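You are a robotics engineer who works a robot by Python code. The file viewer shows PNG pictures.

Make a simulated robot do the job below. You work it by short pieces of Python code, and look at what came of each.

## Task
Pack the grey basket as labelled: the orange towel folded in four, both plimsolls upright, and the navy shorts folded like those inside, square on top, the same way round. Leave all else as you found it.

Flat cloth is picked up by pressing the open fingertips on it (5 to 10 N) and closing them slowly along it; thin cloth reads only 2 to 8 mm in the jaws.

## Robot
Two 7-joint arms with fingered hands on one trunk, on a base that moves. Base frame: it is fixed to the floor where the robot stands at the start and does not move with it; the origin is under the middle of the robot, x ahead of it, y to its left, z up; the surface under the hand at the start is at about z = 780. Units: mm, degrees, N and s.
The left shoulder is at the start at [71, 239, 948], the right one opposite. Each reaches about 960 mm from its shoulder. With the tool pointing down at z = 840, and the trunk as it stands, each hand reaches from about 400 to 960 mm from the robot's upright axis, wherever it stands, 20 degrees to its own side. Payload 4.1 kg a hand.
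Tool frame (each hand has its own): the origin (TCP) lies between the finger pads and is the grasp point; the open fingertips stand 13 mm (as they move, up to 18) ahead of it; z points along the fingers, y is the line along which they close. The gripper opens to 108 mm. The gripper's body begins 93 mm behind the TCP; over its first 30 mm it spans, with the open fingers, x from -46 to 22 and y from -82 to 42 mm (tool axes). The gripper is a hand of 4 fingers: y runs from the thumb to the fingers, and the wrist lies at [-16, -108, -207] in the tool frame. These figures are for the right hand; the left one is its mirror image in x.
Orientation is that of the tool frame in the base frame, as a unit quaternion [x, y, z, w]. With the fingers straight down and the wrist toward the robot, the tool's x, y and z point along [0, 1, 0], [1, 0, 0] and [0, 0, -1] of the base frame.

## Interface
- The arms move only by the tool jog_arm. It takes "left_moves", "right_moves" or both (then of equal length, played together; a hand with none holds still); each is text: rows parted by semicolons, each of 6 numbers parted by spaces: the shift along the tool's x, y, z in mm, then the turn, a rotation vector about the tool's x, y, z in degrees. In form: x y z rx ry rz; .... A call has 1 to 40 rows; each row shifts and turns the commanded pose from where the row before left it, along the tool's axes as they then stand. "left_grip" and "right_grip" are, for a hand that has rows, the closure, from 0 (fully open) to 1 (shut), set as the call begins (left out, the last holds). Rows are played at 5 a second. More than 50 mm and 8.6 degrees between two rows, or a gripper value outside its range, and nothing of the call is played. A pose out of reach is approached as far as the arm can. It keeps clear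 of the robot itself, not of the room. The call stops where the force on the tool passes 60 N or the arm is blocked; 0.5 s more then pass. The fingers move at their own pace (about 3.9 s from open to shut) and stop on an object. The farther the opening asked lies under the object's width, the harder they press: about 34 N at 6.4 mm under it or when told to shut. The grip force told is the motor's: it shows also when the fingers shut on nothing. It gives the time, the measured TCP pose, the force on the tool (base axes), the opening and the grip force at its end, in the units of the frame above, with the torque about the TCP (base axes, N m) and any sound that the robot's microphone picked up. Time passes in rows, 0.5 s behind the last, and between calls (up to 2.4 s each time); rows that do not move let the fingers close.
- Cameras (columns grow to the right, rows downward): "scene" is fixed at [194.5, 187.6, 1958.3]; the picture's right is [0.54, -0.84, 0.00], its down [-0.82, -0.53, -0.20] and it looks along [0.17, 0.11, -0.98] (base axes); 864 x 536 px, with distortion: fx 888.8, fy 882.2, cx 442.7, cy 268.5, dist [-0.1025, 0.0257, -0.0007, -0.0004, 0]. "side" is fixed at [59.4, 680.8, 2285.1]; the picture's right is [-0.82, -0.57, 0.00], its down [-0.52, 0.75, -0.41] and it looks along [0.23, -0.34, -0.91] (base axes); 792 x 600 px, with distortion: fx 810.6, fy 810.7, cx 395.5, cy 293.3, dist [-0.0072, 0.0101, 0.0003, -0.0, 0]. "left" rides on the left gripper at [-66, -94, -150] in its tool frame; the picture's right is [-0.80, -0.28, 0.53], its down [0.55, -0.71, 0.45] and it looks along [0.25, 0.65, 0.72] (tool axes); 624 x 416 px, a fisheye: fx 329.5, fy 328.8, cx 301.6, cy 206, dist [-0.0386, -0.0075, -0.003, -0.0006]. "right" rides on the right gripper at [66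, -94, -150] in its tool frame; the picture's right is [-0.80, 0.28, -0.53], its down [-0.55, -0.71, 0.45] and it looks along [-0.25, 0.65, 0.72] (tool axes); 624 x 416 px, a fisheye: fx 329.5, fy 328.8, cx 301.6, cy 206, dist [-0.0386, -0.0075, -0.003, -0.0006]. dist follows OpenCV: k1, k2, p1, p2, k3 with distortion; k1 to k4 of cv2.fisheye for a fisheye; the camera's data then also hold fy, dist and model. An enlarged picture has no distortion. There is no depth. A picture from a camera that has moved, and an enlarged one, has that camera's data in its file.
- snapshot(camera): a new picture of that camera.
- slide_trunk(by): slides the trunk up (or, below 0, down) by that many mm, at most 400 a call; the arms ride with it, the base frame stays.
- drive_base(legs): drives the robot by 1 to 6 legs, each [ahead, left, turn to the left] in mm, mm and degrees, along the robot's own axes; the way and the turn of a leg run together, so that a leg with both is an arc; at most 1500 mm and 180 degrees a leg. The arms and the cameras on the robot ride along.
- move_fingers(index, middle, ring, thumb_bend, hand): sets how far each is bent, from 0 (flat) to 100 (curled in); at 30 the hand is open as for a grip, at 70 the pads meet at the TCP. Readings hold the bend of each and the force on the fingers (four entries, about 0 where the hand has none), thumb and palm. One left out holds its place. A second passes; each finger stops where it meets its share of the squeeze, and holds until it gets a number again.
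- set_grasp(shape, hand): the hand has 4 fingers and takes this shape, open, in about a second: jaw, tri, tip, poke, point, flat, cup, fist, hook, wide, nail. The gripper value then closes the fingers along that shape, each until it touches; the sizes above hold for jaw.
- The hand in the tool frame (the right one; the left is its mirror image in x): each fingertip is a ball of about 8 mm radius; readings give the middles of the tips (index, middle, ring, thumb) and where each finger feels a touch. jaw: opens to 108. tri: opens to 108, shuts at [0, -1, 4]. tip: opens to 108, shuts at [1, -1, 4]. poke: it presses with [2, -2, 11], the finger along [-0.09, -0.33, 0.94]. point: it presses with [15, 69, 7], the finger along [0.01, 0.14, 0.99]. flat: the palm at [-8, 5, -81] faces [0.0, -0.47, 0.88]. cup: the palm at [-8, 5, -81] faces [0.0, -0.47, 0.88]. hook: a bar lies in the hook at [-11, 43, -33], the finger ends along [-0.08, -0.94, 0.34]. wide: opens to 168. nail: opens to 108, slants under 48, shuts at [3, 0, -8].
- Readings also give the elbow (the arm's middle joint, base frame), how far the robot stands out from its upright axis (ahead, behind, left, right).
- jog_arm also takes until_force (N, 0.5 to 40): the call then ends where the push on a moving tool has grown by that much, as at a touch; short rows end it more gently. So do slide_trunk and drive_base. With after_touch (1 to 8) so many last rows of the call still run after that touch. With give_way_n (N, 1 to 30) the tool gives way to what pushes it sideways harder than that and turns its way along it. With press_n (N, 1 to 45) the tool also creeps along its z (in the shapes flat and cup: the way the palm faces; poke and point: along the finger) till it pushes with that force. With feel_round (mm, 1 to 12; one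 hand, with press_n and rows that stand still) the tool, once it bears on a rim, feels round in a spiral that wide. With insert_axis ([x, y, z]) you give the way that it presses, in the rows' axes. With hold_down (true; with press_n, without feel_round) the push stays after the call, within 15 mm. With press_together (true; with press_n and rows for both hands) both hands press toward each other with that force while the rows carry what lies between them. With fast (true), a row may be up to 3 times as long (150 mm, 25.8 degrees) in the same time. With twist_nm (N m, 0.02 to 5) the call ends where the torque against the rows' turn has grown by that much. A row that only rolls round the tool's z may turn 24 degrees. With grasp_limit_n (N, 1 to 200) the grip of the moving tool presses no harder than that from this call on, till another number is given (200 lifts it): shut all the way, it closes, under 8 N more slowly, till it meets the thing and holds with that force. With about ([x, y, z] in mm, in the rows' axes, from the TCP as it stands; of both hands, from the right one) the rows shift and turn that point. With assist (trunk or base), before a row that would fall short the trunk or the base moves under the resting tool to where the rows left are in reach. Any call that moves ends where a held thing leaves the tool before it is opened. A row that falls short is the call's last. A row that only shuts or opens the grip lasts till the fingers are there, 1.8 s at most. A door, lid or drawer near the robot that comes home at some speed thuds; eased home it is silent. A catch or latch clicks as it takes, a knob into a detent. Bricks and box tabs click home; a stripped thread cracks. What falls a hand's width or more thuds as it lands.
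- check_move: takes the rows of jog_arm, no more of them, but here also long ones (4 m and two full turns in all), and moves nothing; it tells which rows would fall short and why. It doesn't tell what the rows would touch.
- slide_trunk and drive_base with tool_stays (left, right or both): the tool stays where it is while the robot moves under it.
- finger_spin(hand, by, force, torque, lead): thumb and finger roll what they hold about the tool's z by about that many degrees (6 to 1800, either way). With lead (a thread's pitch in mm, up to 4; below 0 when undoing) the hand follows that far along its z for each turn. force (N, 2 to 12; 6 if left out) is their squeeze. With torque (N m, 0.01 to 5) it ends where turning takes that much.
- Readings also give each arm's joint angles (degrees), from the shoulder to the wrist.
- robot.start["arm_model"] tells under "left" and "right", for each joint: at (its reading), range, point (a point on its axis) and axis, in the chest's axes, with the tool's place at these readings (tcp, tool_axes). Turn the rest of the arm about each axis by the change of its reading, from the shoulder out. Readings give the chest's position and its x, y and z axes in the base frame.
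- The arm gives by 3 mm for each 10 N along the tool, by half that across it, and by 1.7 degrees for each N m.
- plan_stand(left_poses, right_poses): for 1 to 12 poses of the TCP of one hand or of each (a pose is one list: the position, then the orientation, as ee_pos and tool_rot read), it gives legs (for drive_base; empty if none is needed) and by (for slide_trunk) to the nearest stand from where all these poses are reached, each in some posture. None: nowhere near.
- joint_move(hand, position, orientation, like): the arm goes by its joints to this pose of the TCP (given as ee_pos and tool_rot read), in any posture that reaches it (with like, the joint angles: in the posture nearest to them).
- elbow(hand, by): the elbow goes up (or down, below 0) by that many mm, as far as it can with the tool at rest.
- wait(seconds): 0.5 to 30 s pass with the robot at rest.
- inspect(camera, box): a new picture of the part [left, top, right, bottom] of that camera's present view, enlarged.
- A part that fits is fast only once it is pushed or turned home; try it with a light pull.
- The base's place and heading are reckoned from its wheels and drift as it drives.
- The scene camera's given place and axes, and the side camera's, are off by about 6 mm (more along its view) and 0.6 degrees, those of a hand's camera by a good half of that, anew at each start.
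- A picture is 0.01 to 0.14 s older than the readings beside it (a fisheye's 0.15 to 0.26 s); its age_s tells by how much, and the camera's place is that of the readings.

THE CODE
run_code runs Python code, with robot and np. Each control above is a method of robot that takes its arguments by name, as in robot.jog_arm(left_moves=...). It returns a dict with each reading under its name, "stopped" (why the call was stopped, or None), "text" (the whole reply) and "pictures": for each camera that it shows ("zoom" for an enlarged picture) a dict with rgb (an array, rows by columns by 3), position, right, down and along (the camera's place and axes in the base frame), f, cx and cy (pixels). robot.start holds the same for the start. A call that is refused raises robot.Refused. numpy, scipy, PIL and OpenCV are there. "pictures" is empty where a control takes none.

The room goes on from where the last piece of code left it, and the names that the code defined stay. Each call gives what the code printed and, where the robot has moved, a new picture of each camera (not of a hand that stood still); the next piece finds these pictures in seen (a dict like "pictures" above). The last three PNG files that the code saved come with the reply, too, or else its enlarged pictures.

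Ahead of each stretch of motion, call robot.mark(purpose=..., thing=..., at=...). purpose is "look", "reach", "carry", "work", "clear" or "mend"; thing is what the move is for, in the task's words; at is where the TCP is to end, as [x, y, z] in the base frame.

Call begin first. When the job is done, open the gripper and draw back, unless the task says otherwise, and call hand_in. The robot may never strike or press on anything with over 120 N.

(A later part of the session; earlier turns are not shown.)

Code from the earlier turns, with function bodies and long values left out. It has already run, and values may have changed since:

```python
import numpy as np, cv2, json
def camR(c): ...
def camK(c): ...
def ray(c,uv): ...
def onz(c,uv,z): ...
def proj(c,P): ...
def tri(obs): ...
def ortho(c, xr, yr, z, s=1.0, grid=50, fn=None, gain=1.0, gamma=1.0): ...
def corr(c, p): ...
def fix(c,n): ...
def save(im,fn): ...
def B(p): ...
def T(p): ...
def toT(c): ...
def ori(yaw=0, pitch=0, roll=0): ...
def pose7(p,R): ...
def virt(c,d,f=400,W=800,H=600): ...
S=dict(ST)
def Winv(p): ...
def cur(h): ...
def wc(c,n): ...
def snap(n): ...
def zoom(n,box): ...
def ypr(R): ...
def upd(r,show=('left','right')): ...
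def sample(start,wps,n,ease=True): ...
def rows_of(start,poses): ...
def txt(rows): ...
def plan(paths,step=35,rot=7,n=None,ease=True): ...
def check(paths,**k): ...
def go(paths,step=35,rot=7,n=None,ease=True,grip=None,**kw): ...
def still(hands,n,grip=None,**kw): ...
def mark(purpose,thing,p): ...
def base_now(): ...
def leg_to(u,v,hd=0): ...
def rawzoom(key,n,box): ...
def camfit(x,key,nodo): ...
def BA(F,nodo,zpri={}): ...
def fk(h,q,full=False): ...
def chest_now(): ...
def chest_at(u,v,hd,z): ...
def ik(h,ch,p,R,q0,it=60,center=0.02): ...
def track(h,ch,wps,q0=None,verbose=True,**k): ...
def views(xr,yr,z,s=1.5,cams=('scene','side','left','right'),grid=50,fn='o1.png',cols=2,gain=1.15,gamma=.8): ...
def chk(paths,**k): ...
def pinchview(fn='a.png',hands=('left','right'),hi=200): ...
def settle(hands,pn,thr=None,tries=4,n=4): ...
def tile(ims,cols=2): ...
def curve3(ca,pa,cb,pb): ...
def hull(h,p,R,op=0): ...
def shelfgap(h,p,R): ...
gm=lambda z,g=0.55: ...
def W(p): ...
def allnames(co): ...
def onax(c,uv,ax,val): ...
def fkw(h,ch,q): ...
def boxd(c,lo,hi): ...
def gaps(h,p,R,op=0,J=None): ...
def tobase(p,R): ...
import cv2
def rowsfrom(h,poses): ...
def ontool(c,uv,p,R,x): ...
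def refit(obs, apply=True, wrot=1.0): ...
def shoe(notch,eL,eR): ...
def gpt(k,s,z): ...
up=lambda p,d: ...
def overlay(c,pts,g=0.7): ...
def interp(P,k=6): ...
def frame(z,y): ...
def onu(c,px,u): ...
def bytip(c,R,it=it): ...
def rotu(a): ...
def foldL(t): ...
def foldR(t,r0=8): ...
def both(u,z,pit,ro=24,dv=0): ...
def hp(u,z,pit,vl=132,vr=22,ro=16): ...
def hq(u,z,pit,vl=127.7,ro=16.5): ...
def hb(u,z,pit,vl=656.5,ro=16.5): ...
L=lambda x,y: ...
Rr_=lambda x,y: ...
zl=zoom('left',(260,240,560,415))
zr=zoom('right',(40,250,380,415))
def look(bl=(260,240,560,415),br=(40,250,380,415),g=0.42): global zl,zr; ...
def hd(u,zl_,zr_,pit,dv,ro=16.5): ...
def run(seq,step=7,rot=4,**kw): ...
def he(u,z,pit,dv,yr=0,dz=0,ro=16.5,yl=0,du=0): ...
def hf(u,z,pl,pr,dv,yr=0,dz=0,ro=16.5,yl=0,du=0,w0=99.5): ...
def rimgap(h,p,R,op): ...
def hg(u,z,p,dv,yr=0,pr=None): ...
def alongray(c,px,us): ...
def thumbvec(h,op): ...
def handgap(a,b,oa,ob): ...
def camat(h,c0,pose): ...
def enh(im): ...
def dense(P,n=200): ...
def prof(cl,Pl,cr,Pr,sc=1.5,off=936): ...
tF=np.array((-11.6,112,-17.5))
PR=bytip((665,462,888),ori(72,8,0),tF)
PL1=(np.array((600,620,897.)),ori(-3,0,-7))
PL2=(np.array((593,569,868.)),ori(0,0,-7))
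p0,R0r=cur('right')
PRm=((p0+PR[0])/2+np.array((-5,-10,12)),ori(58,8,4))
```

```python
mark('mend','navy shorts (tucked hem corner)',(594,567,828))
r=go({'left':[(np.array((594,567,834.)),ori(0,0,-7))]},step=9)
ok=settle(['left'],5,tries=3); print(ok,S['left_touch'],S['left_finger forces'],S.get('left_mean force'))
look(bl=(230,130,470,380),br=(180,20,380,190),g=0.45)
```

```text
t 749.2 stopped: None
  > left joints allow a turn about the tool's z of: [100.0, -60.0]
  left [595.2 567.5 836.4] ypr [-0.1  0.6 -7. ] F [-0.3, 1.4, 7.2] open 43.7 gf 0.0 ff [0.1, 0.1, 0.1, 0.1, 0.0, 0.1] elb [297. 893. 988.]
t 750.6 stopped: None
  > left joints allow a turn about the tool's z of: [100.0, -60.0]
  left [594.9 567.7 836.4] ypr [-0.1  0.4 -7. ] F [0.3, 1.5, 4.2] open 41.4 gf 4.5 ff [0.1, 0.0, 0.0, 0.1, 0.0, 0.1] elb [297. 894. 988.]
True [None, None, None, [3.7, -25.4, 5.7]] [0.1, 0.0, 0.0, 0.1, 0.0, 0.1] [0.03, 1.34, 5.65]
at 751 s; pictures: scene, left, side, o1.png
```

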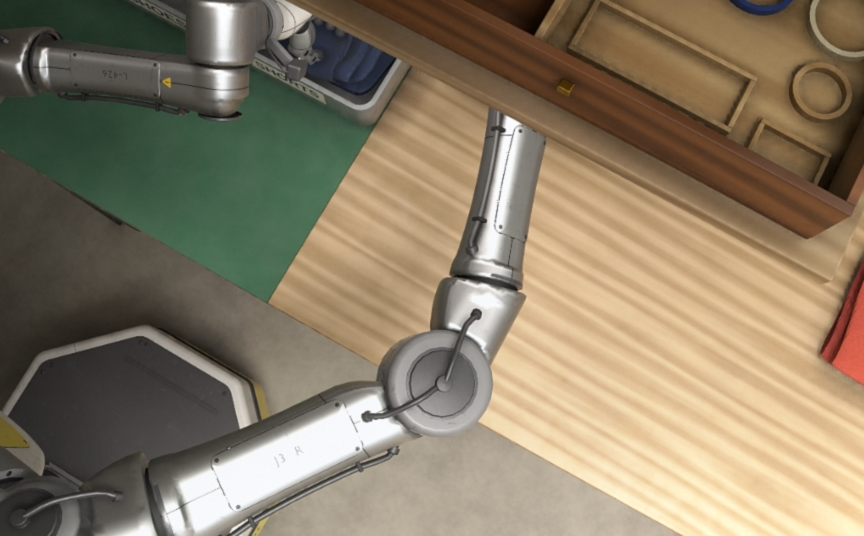

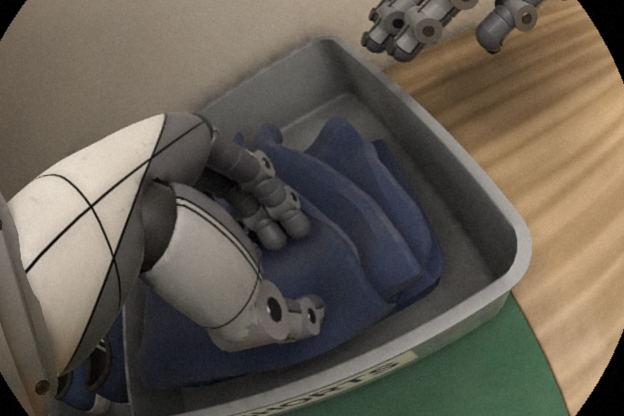

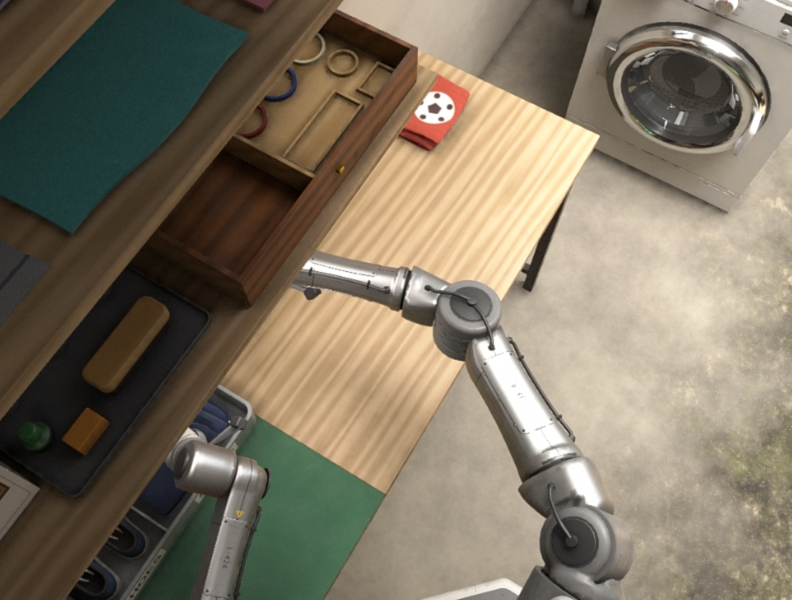

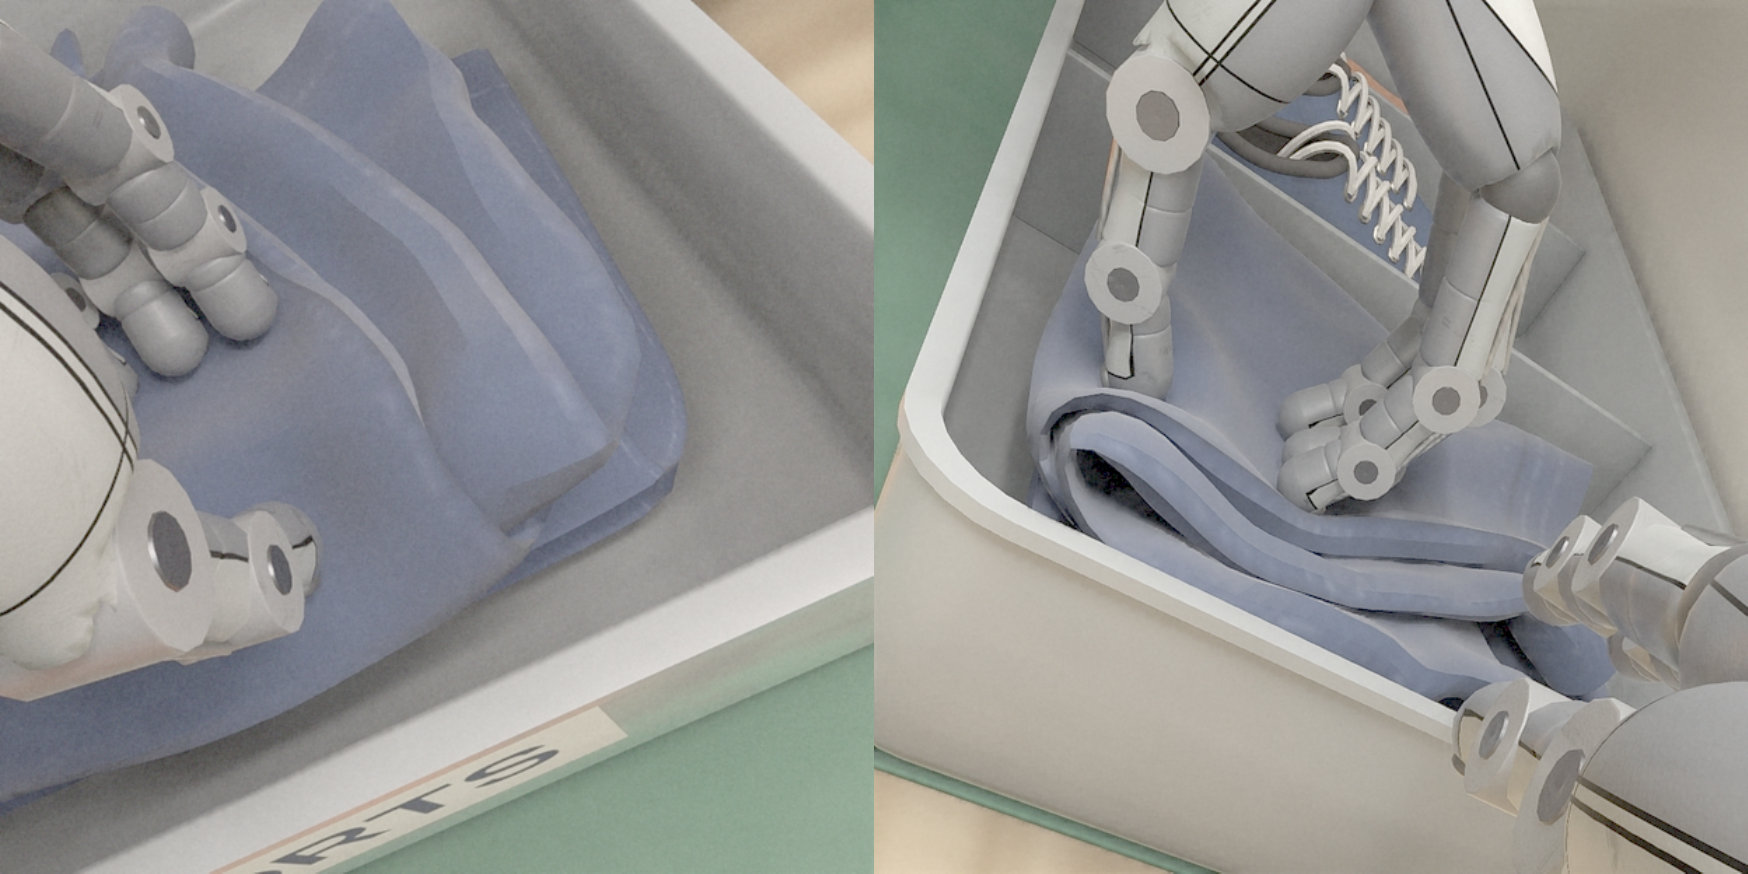

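```python
rows=np.zeros((9,6)); rows[:6,1]=2.5
r=upd(robot.jog_arm(left_moves=txt(rows),left_grip=1.0,press_n=5,grasp_limit_n=12),('left',))
print(S['left_touch'],S['left_fingertips'])
look(bl=(230,130,470,380),br=(180,20,380,190),g=0.45)
```

```text
t 753.1 stopped: None
  > left joints allow a turn about the tool's z of: [90.0, -60.0]
  left [609.2 566.8 836.4] ypr [-0.2  0.4 -7. ] F [-1.7, 3.6, 5.6] open 13.4 gf 11.7 ff [0.0, 0.0, 0.0, 0.1, 0.0, 0.0] elb [299. 885. 993.]
[None, None, None, [3.7, -25.4, 5.7]] [[-8.1, 11.3, 3.0], [10.1, 13.0, 2.8], [27.5, 11.4, 1.3], [-0.9, -8.3, 1.2]]
at 753 s; pictures: scene, left, side, o1.png
```

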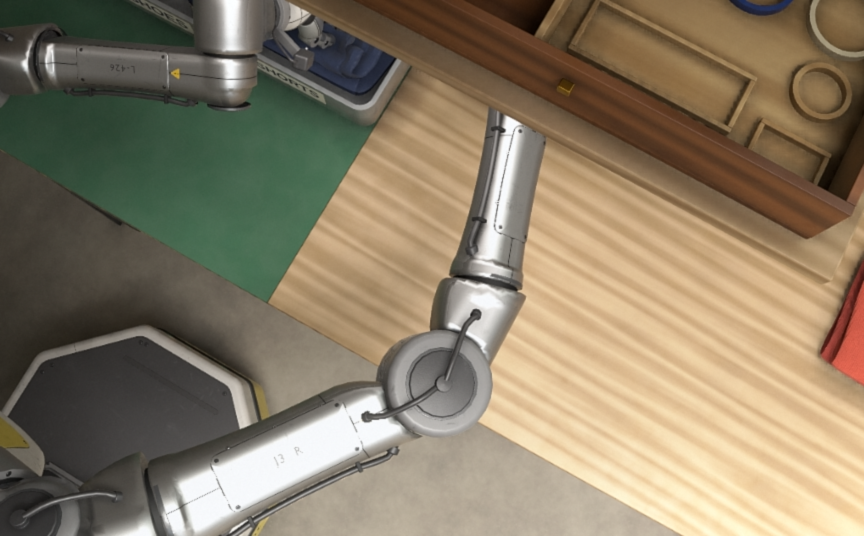

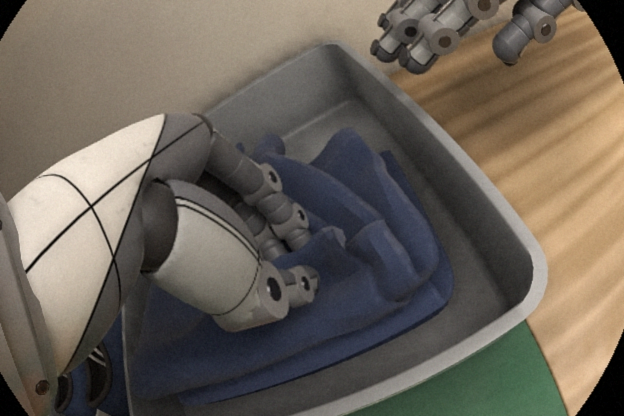

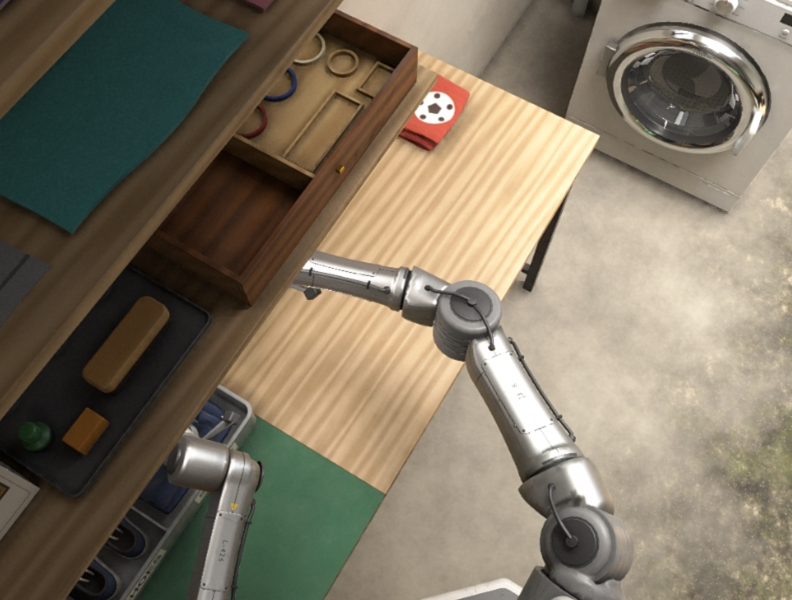

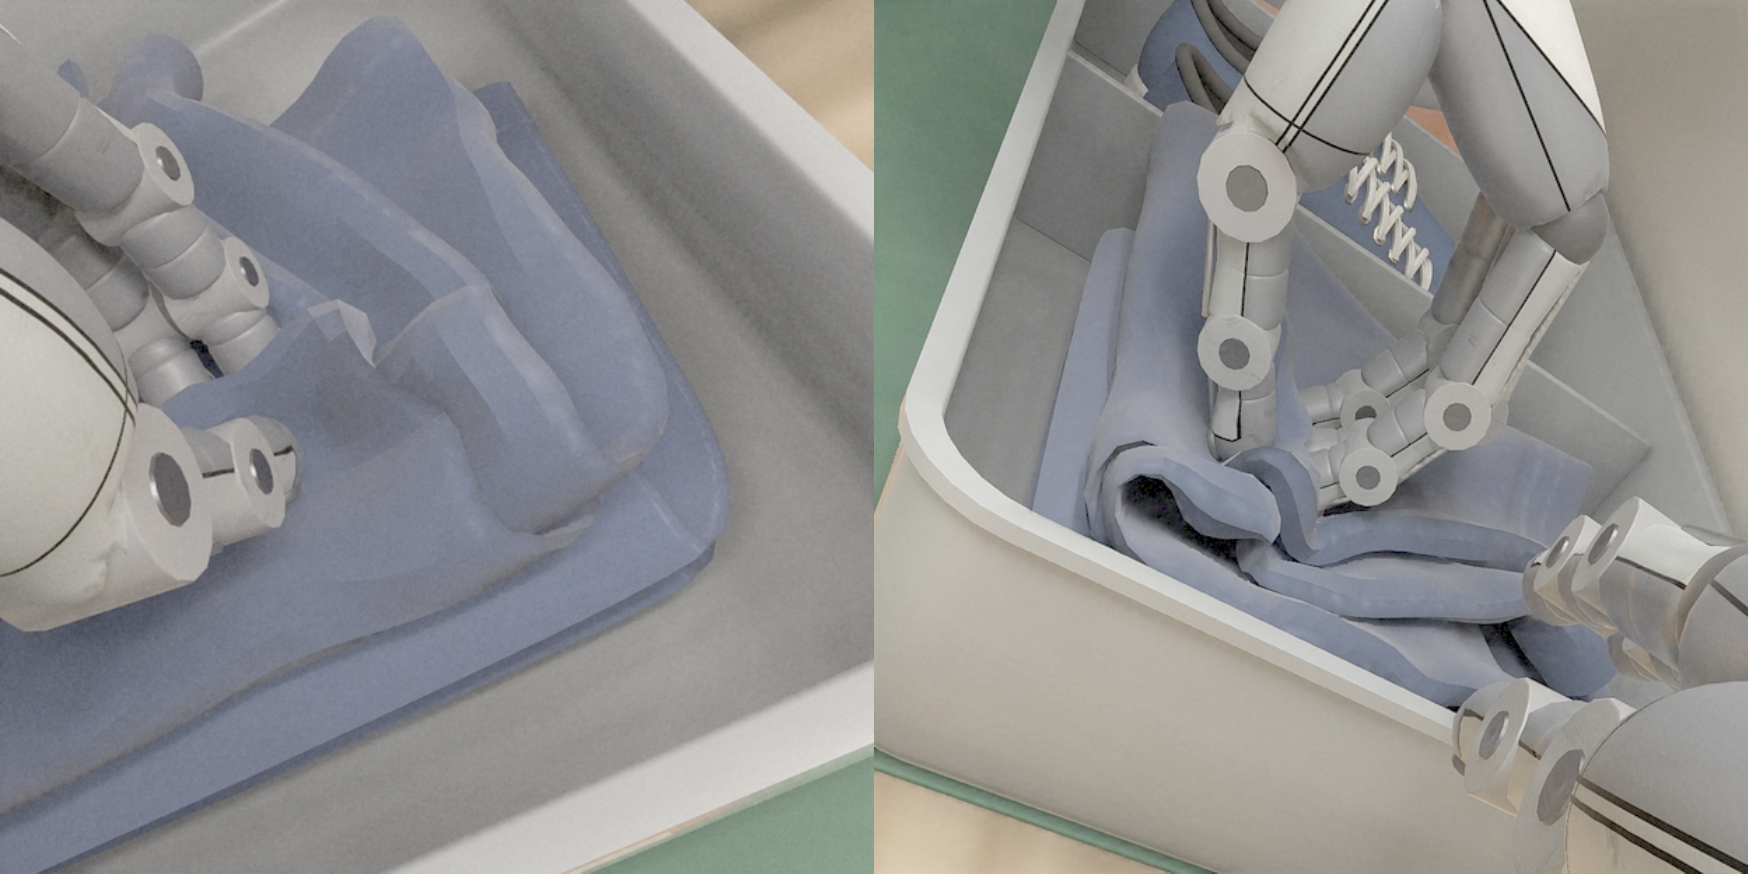

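```python
PIN0=cur('left')
def page(th,roll=None,pit=0):
    A=np.array((562,705,836.)); d=np.array((0.805,-0.594,0)); n=np.array((-0.594,-0.805,0)); t=np.radians(th)
    q=np.array((609.2,566.8,836.4))-A
    p=A+d*(q@d)+n*(q@n)*np.cos(t)+np.array((0,0,1))*((q@n)*np.sin(t)+0.4)
    return p,ori(0,pit,-7-0.4*th if roll is None else roll)
wp=[page(t) for t in (12,25,40,55)]
print([w[0].round() for w in wp]); chk({'left':wp},step=8,rot=4)
mark('mend','navy shorts (tucked hem corner)',wp[-1][0])
r=go({'left':wp},step=8,rot=4)
look(bl=(230,130,520,400),br=(180,10,390,190),g=0.42)
```

```text
[array([610., 568., 854.]), array([614., 573., 872.]), array([621., 582., 890.]), array([630., 595., 905.])]
13 rows: ['every row is in reach']
t 756.4 stopped: None
  > left joints allow a turn about the tool's z of: [90.0, -80.0]
  left [630.5 595.8 903.6] ypr [  0.2  -0.2 -29. ] F [-0.9, 2.1, 2.5] open 6.7 gf 12.1 ff [0.0, 0.1, 0.0, 0.0, 0.0, 0.0] elb [291. 948. 979.]
at 757 s; pictures: scene, left, side, o1.png
```

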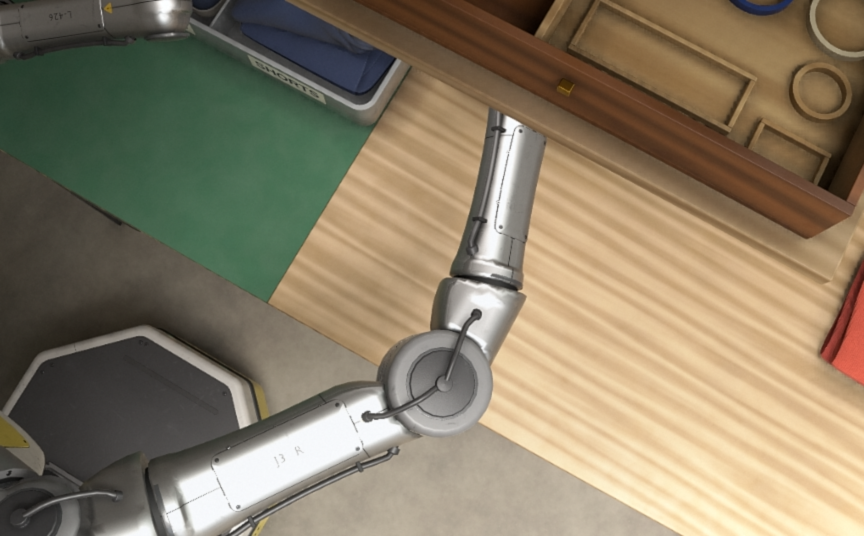

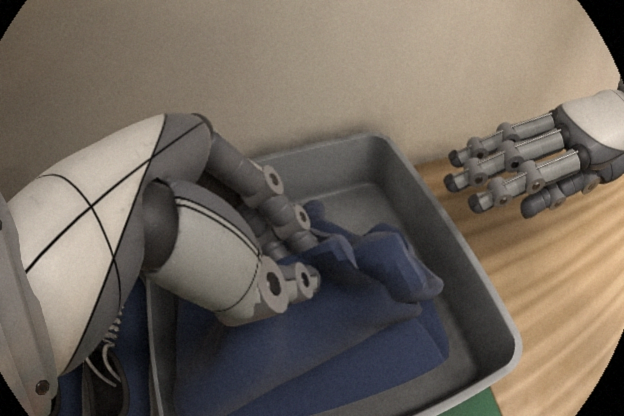

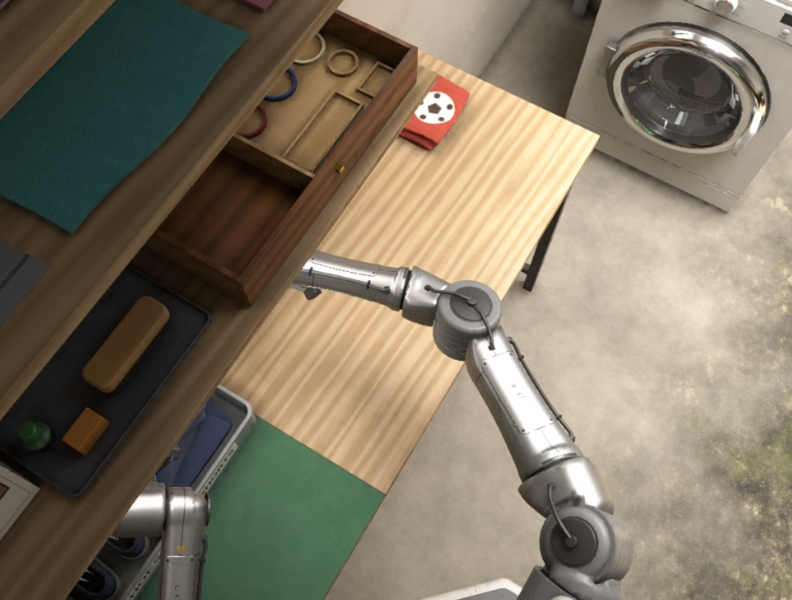

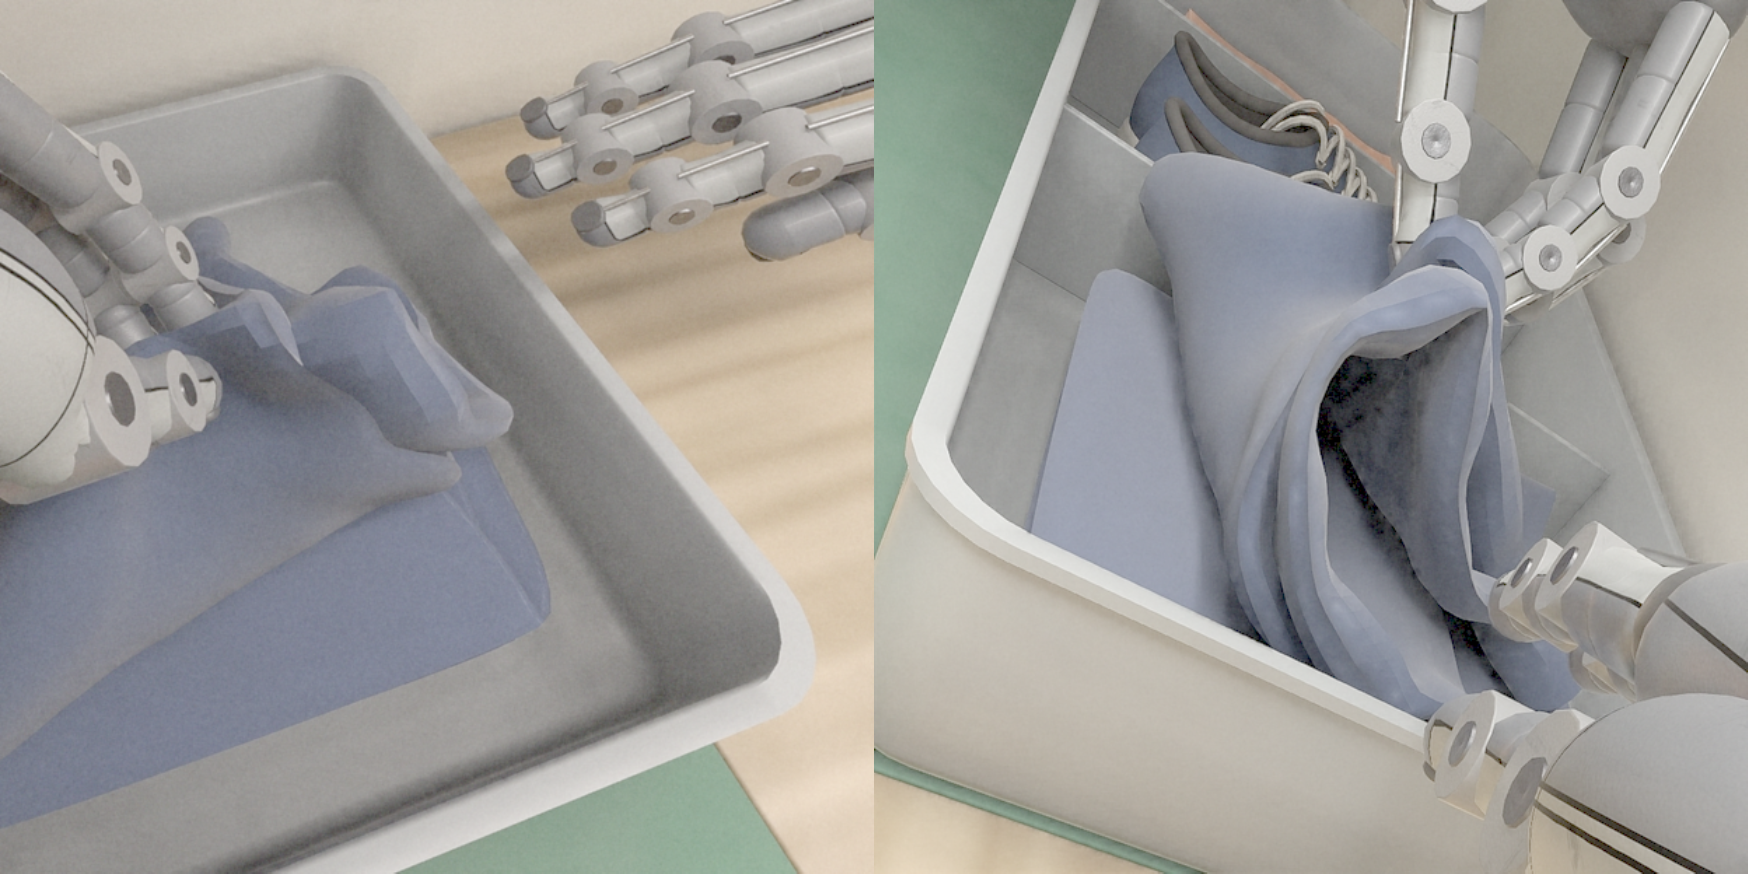

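```python
zs_=zoom('side',(165,385,265,485)); zc_=zoom('scene',(290,10,410,120))
save(tile([enh(cv2.resize(gm(zs_,0.5),(900,900))),enh(cv2.resize(gm(zc_,0.5),(900,900)))]),'o2.png')
for n_,(a,b) in {'outer edge':((458,470),(1240,500)),'inner edge':((510,420),(1290,500)),'ridge top':((265,292),(1460,222)),'inner ridge':((385,290),(1470,280))}.items(): print(n_,tri([(zl,L(*a)),(zr,Rr_(*b))]))
print(zr['position'],zl['position'])
```

```text
outer edge (array([596.8, 523.3, 853. ]), [2.4, 2.4])
inner edge (array([601.6, 507.9, 867.8]), [1.9, 1.9])
ridge top (array([623.3, 574.6, 924.5]), [6.7, 6.7])
inner ridge (array([620.8, 545.5, 920.9]), [3.3, 3.3])
[521.6 273.6 992.8] [ 538.8  610.1 1063. ]
at 757 s; pictures: o2.png
```

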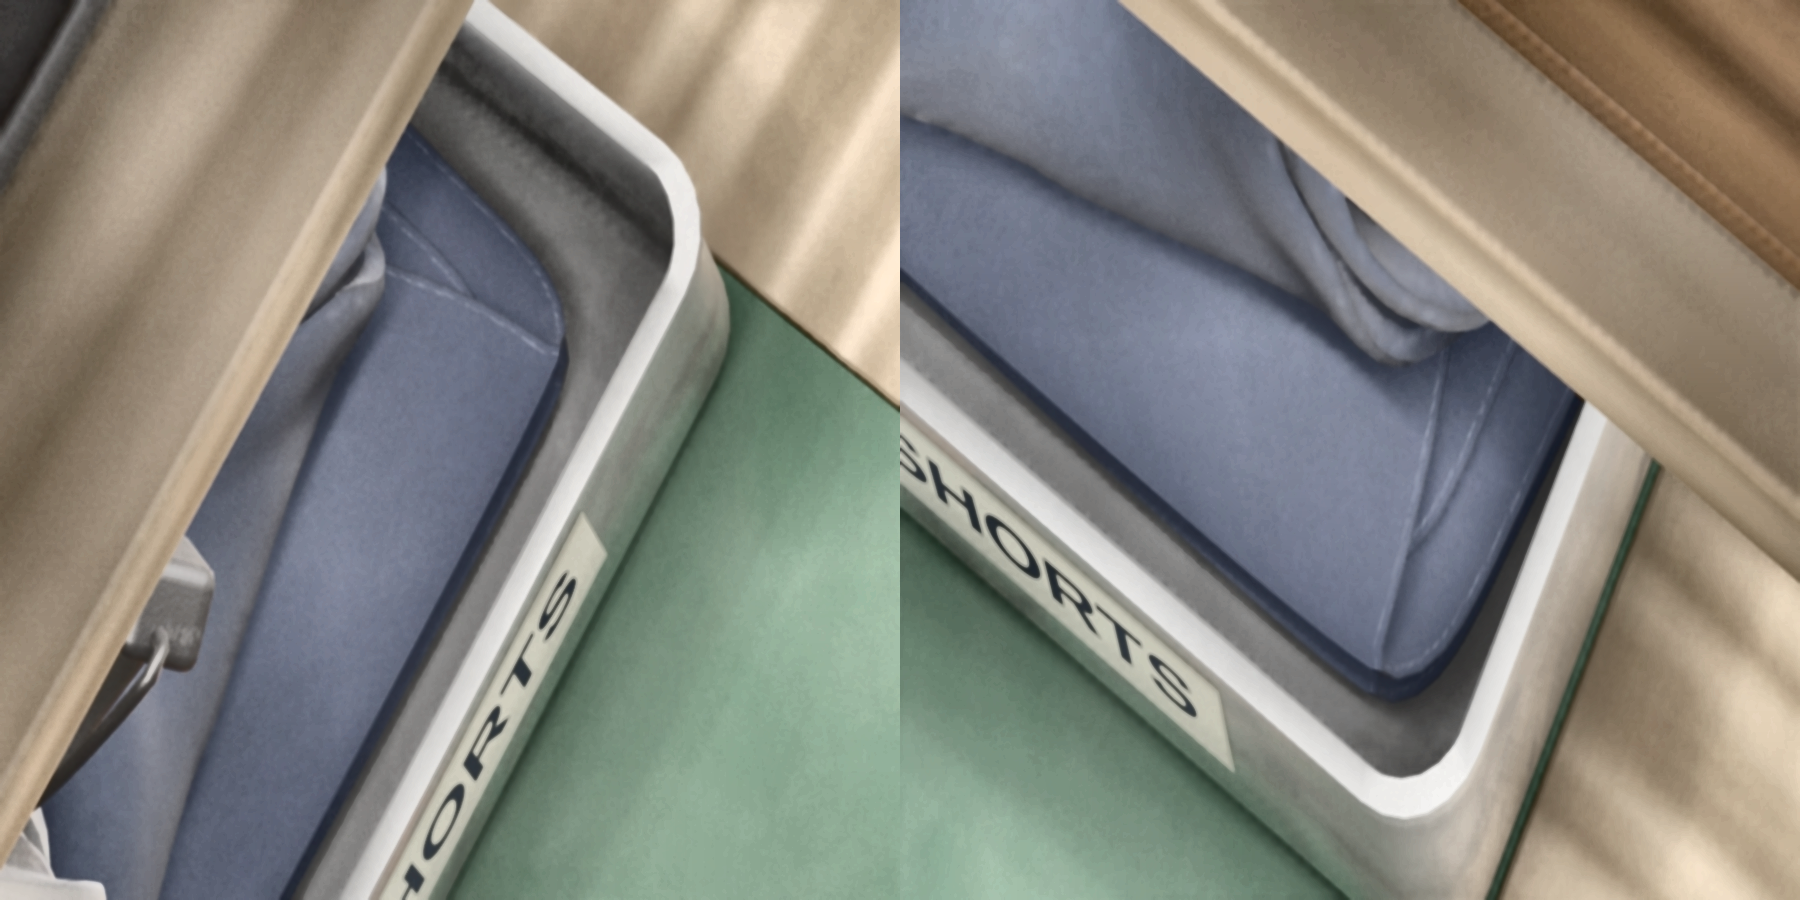

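```python
tF=np.array((-10.7,114.9,-21.1))
PL=(np.array((647,603,931.)),ori(0,0,-32)); PR=bytip((592,482,882),ori(60,-6,0),tF)
mark('mend','navy shorts (tucked hem corner)',PL[0])
r=run([(PL,PR)],step=12,rot=4)
look(bl=(230,130,520,400),br=(200,10,410,230),g=0.40)
```

```text
11 ['every row is in reach']
t 759.2 stopped: None
  > left joints allow a turn about the tool's z of: [80.0, -80.0]
  > right joints allow a turn about the tool's z of: [180.0, -150.0]
  left [647.3 602.9 930.9] ypr [ -0.2  -0.2 -32.3] F [-2.0, 2.7, 1.8] open 6.7 gf 11.6 ff [0.0, 0.0, 0.1, 0.1, 0.0, 0.0] elb [297. 952. 996.]
  right [524.2 386.7 873.1] ypr [60.4 -6.4  0.1] F [0.3, -2.7, 0.4] open 103.6 gf 0.1 ff [0.1, 0.1, 0.0, 0.0, 0.0, 0.0] elb [ 191.  143. 1135.]
at 759 s; pictures: scene, right, left, side, o1.png
```

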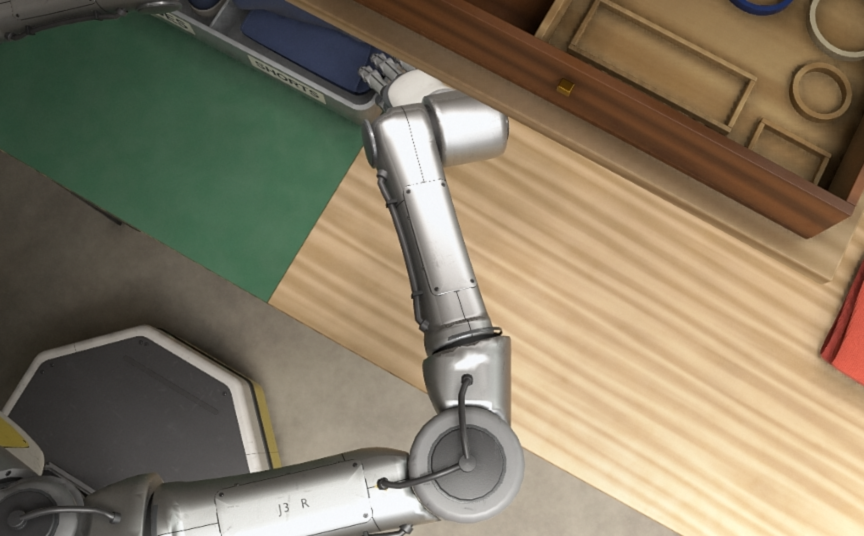

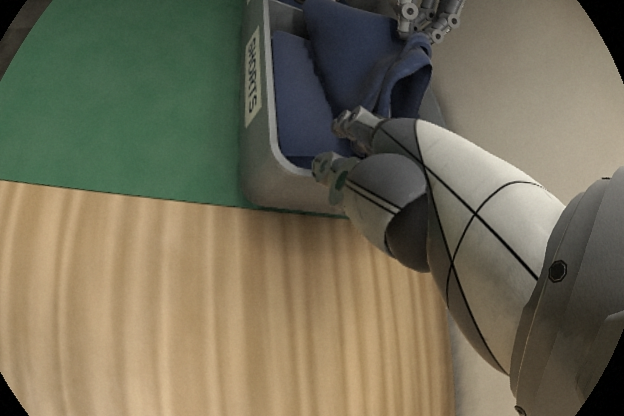

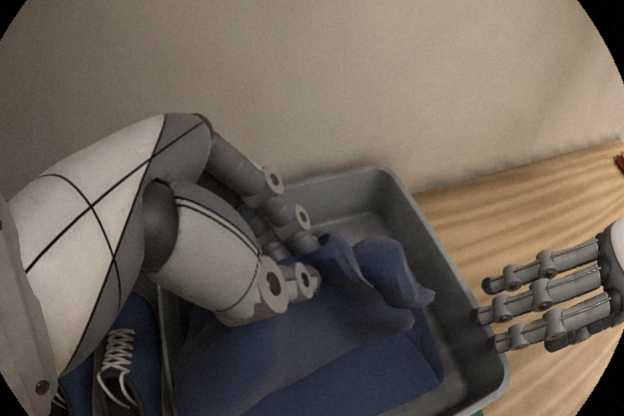

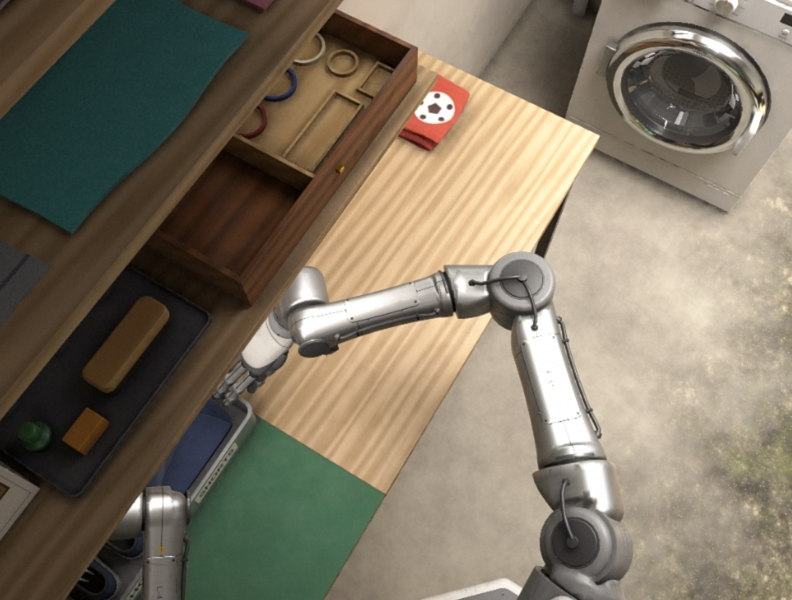

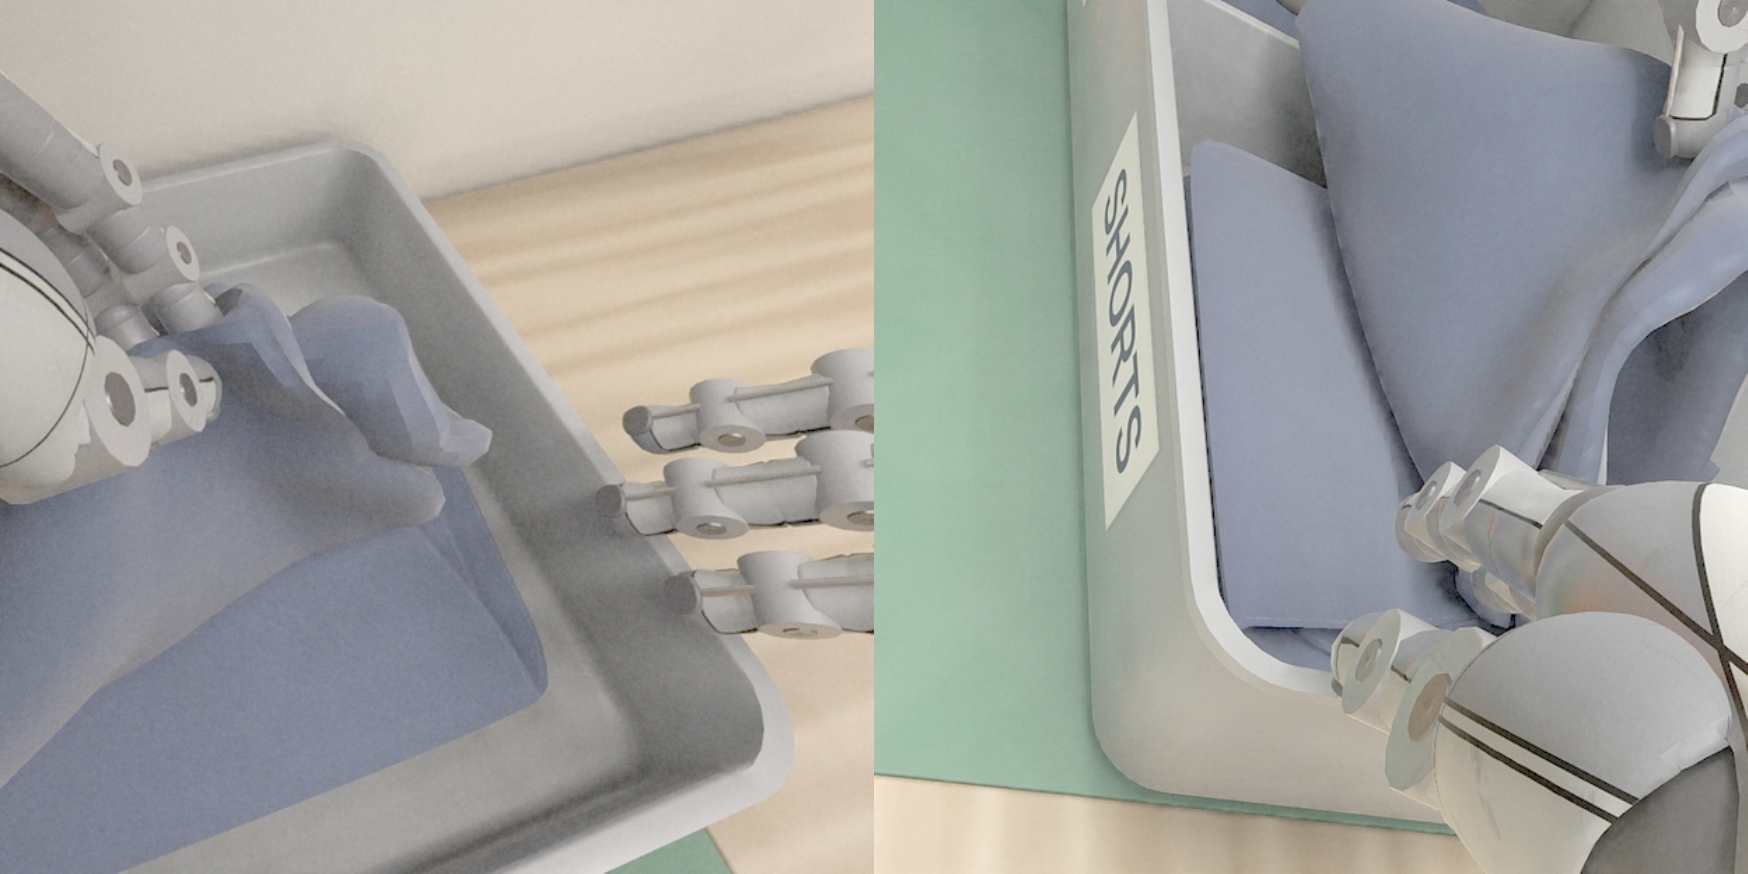

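```python
z1=zoom('right',(315,100,395,180)); z2=zoom('left',(340,220,470,370))
save(tile([enh(cv2.resize(gm(z1,0.36),None,fx=1.4,fy=1.4)),enh(cv2.resize(gm(z2,0.36),None,fx=1.4,fy=1.4))]),'o2.png')
print(z1['position'])
for px in [(1455,575),(1500,620),(1420,470),(1350,300)]: print(onz(zr,Rr_(*px),815).round())
```

```text
[ 429.7  352.4 1036. ]
[639. 538. 815.]
[655. 525. 815.]
[632. 577. 815.]
[614. 644. 815.]
at 759 s; pictures: o2.png
```

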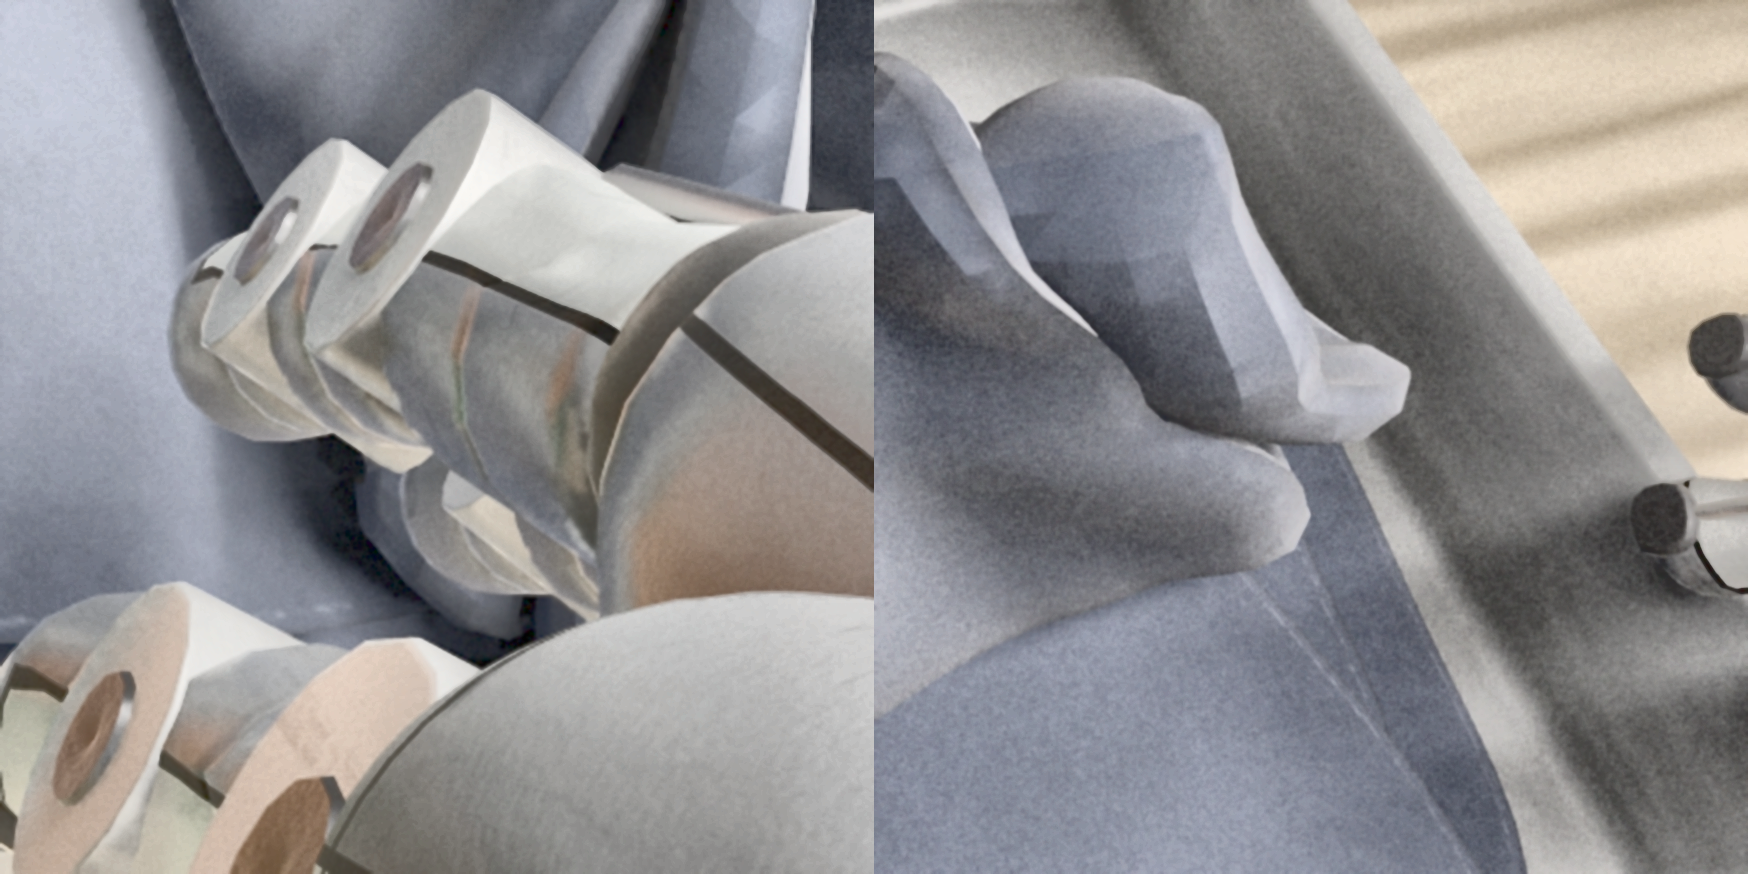

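```python
cr0=snap('right'); ims=[]
FT=[(620,520,812),(690,520,812),(690,580,812),(620,580,812)]; FT2=[(a,b,850) for a,b,c in FT]
C=[bytip((680,470,895),ori(72,-8,0),tF),bytip((700,475,900),ori(70,-5,0),tF),bytip((690,490,925),ori(65,0,0),tF),bytip((640,490,935),ori(60,5,0),tF),bytip((710,480,890),ori(60,0,0),tF),bytip((660,490,950),ori(60,15,0),tF)]
for ps in C:
    c=camat('right',cr0,ps); im=gm(cr0,.6).copy()
    cv2.polylines(im,[proj(c,FT).astype(np.int32)],True,(255,0,0),1); cv2.polylines(im,[proj(c,FT2).astype(np.int32)],True,(255,255,0),1)
    cv2.polylines(im,[proj(c,[(u_,468,858) for u_ in range(540,790,20)]).astype(np.int32)],False,(0,255,0),1); ims.append(cv2.resize(im[:260,150:460],None,fx=2,fy=2))
    print(ps[0].round(),c['position'].round(0))
save(tile(ims,3),'o1.png')
```

```text
[634. 362. 890.] [ 549.  314. 1055.]
[650. 369. 889.] [ 561.  316. 1050.]
[632. 390. 904.] [ 533.  333. 1057.]
[574. 398. 904.] [ 464.  338. 1048.]
[643. 386. 869.] [ 540.  337. 1022.]
[598. 404. 900.] [ 476.  324. 1024.]
at 759 s; pictures: o1.png
```

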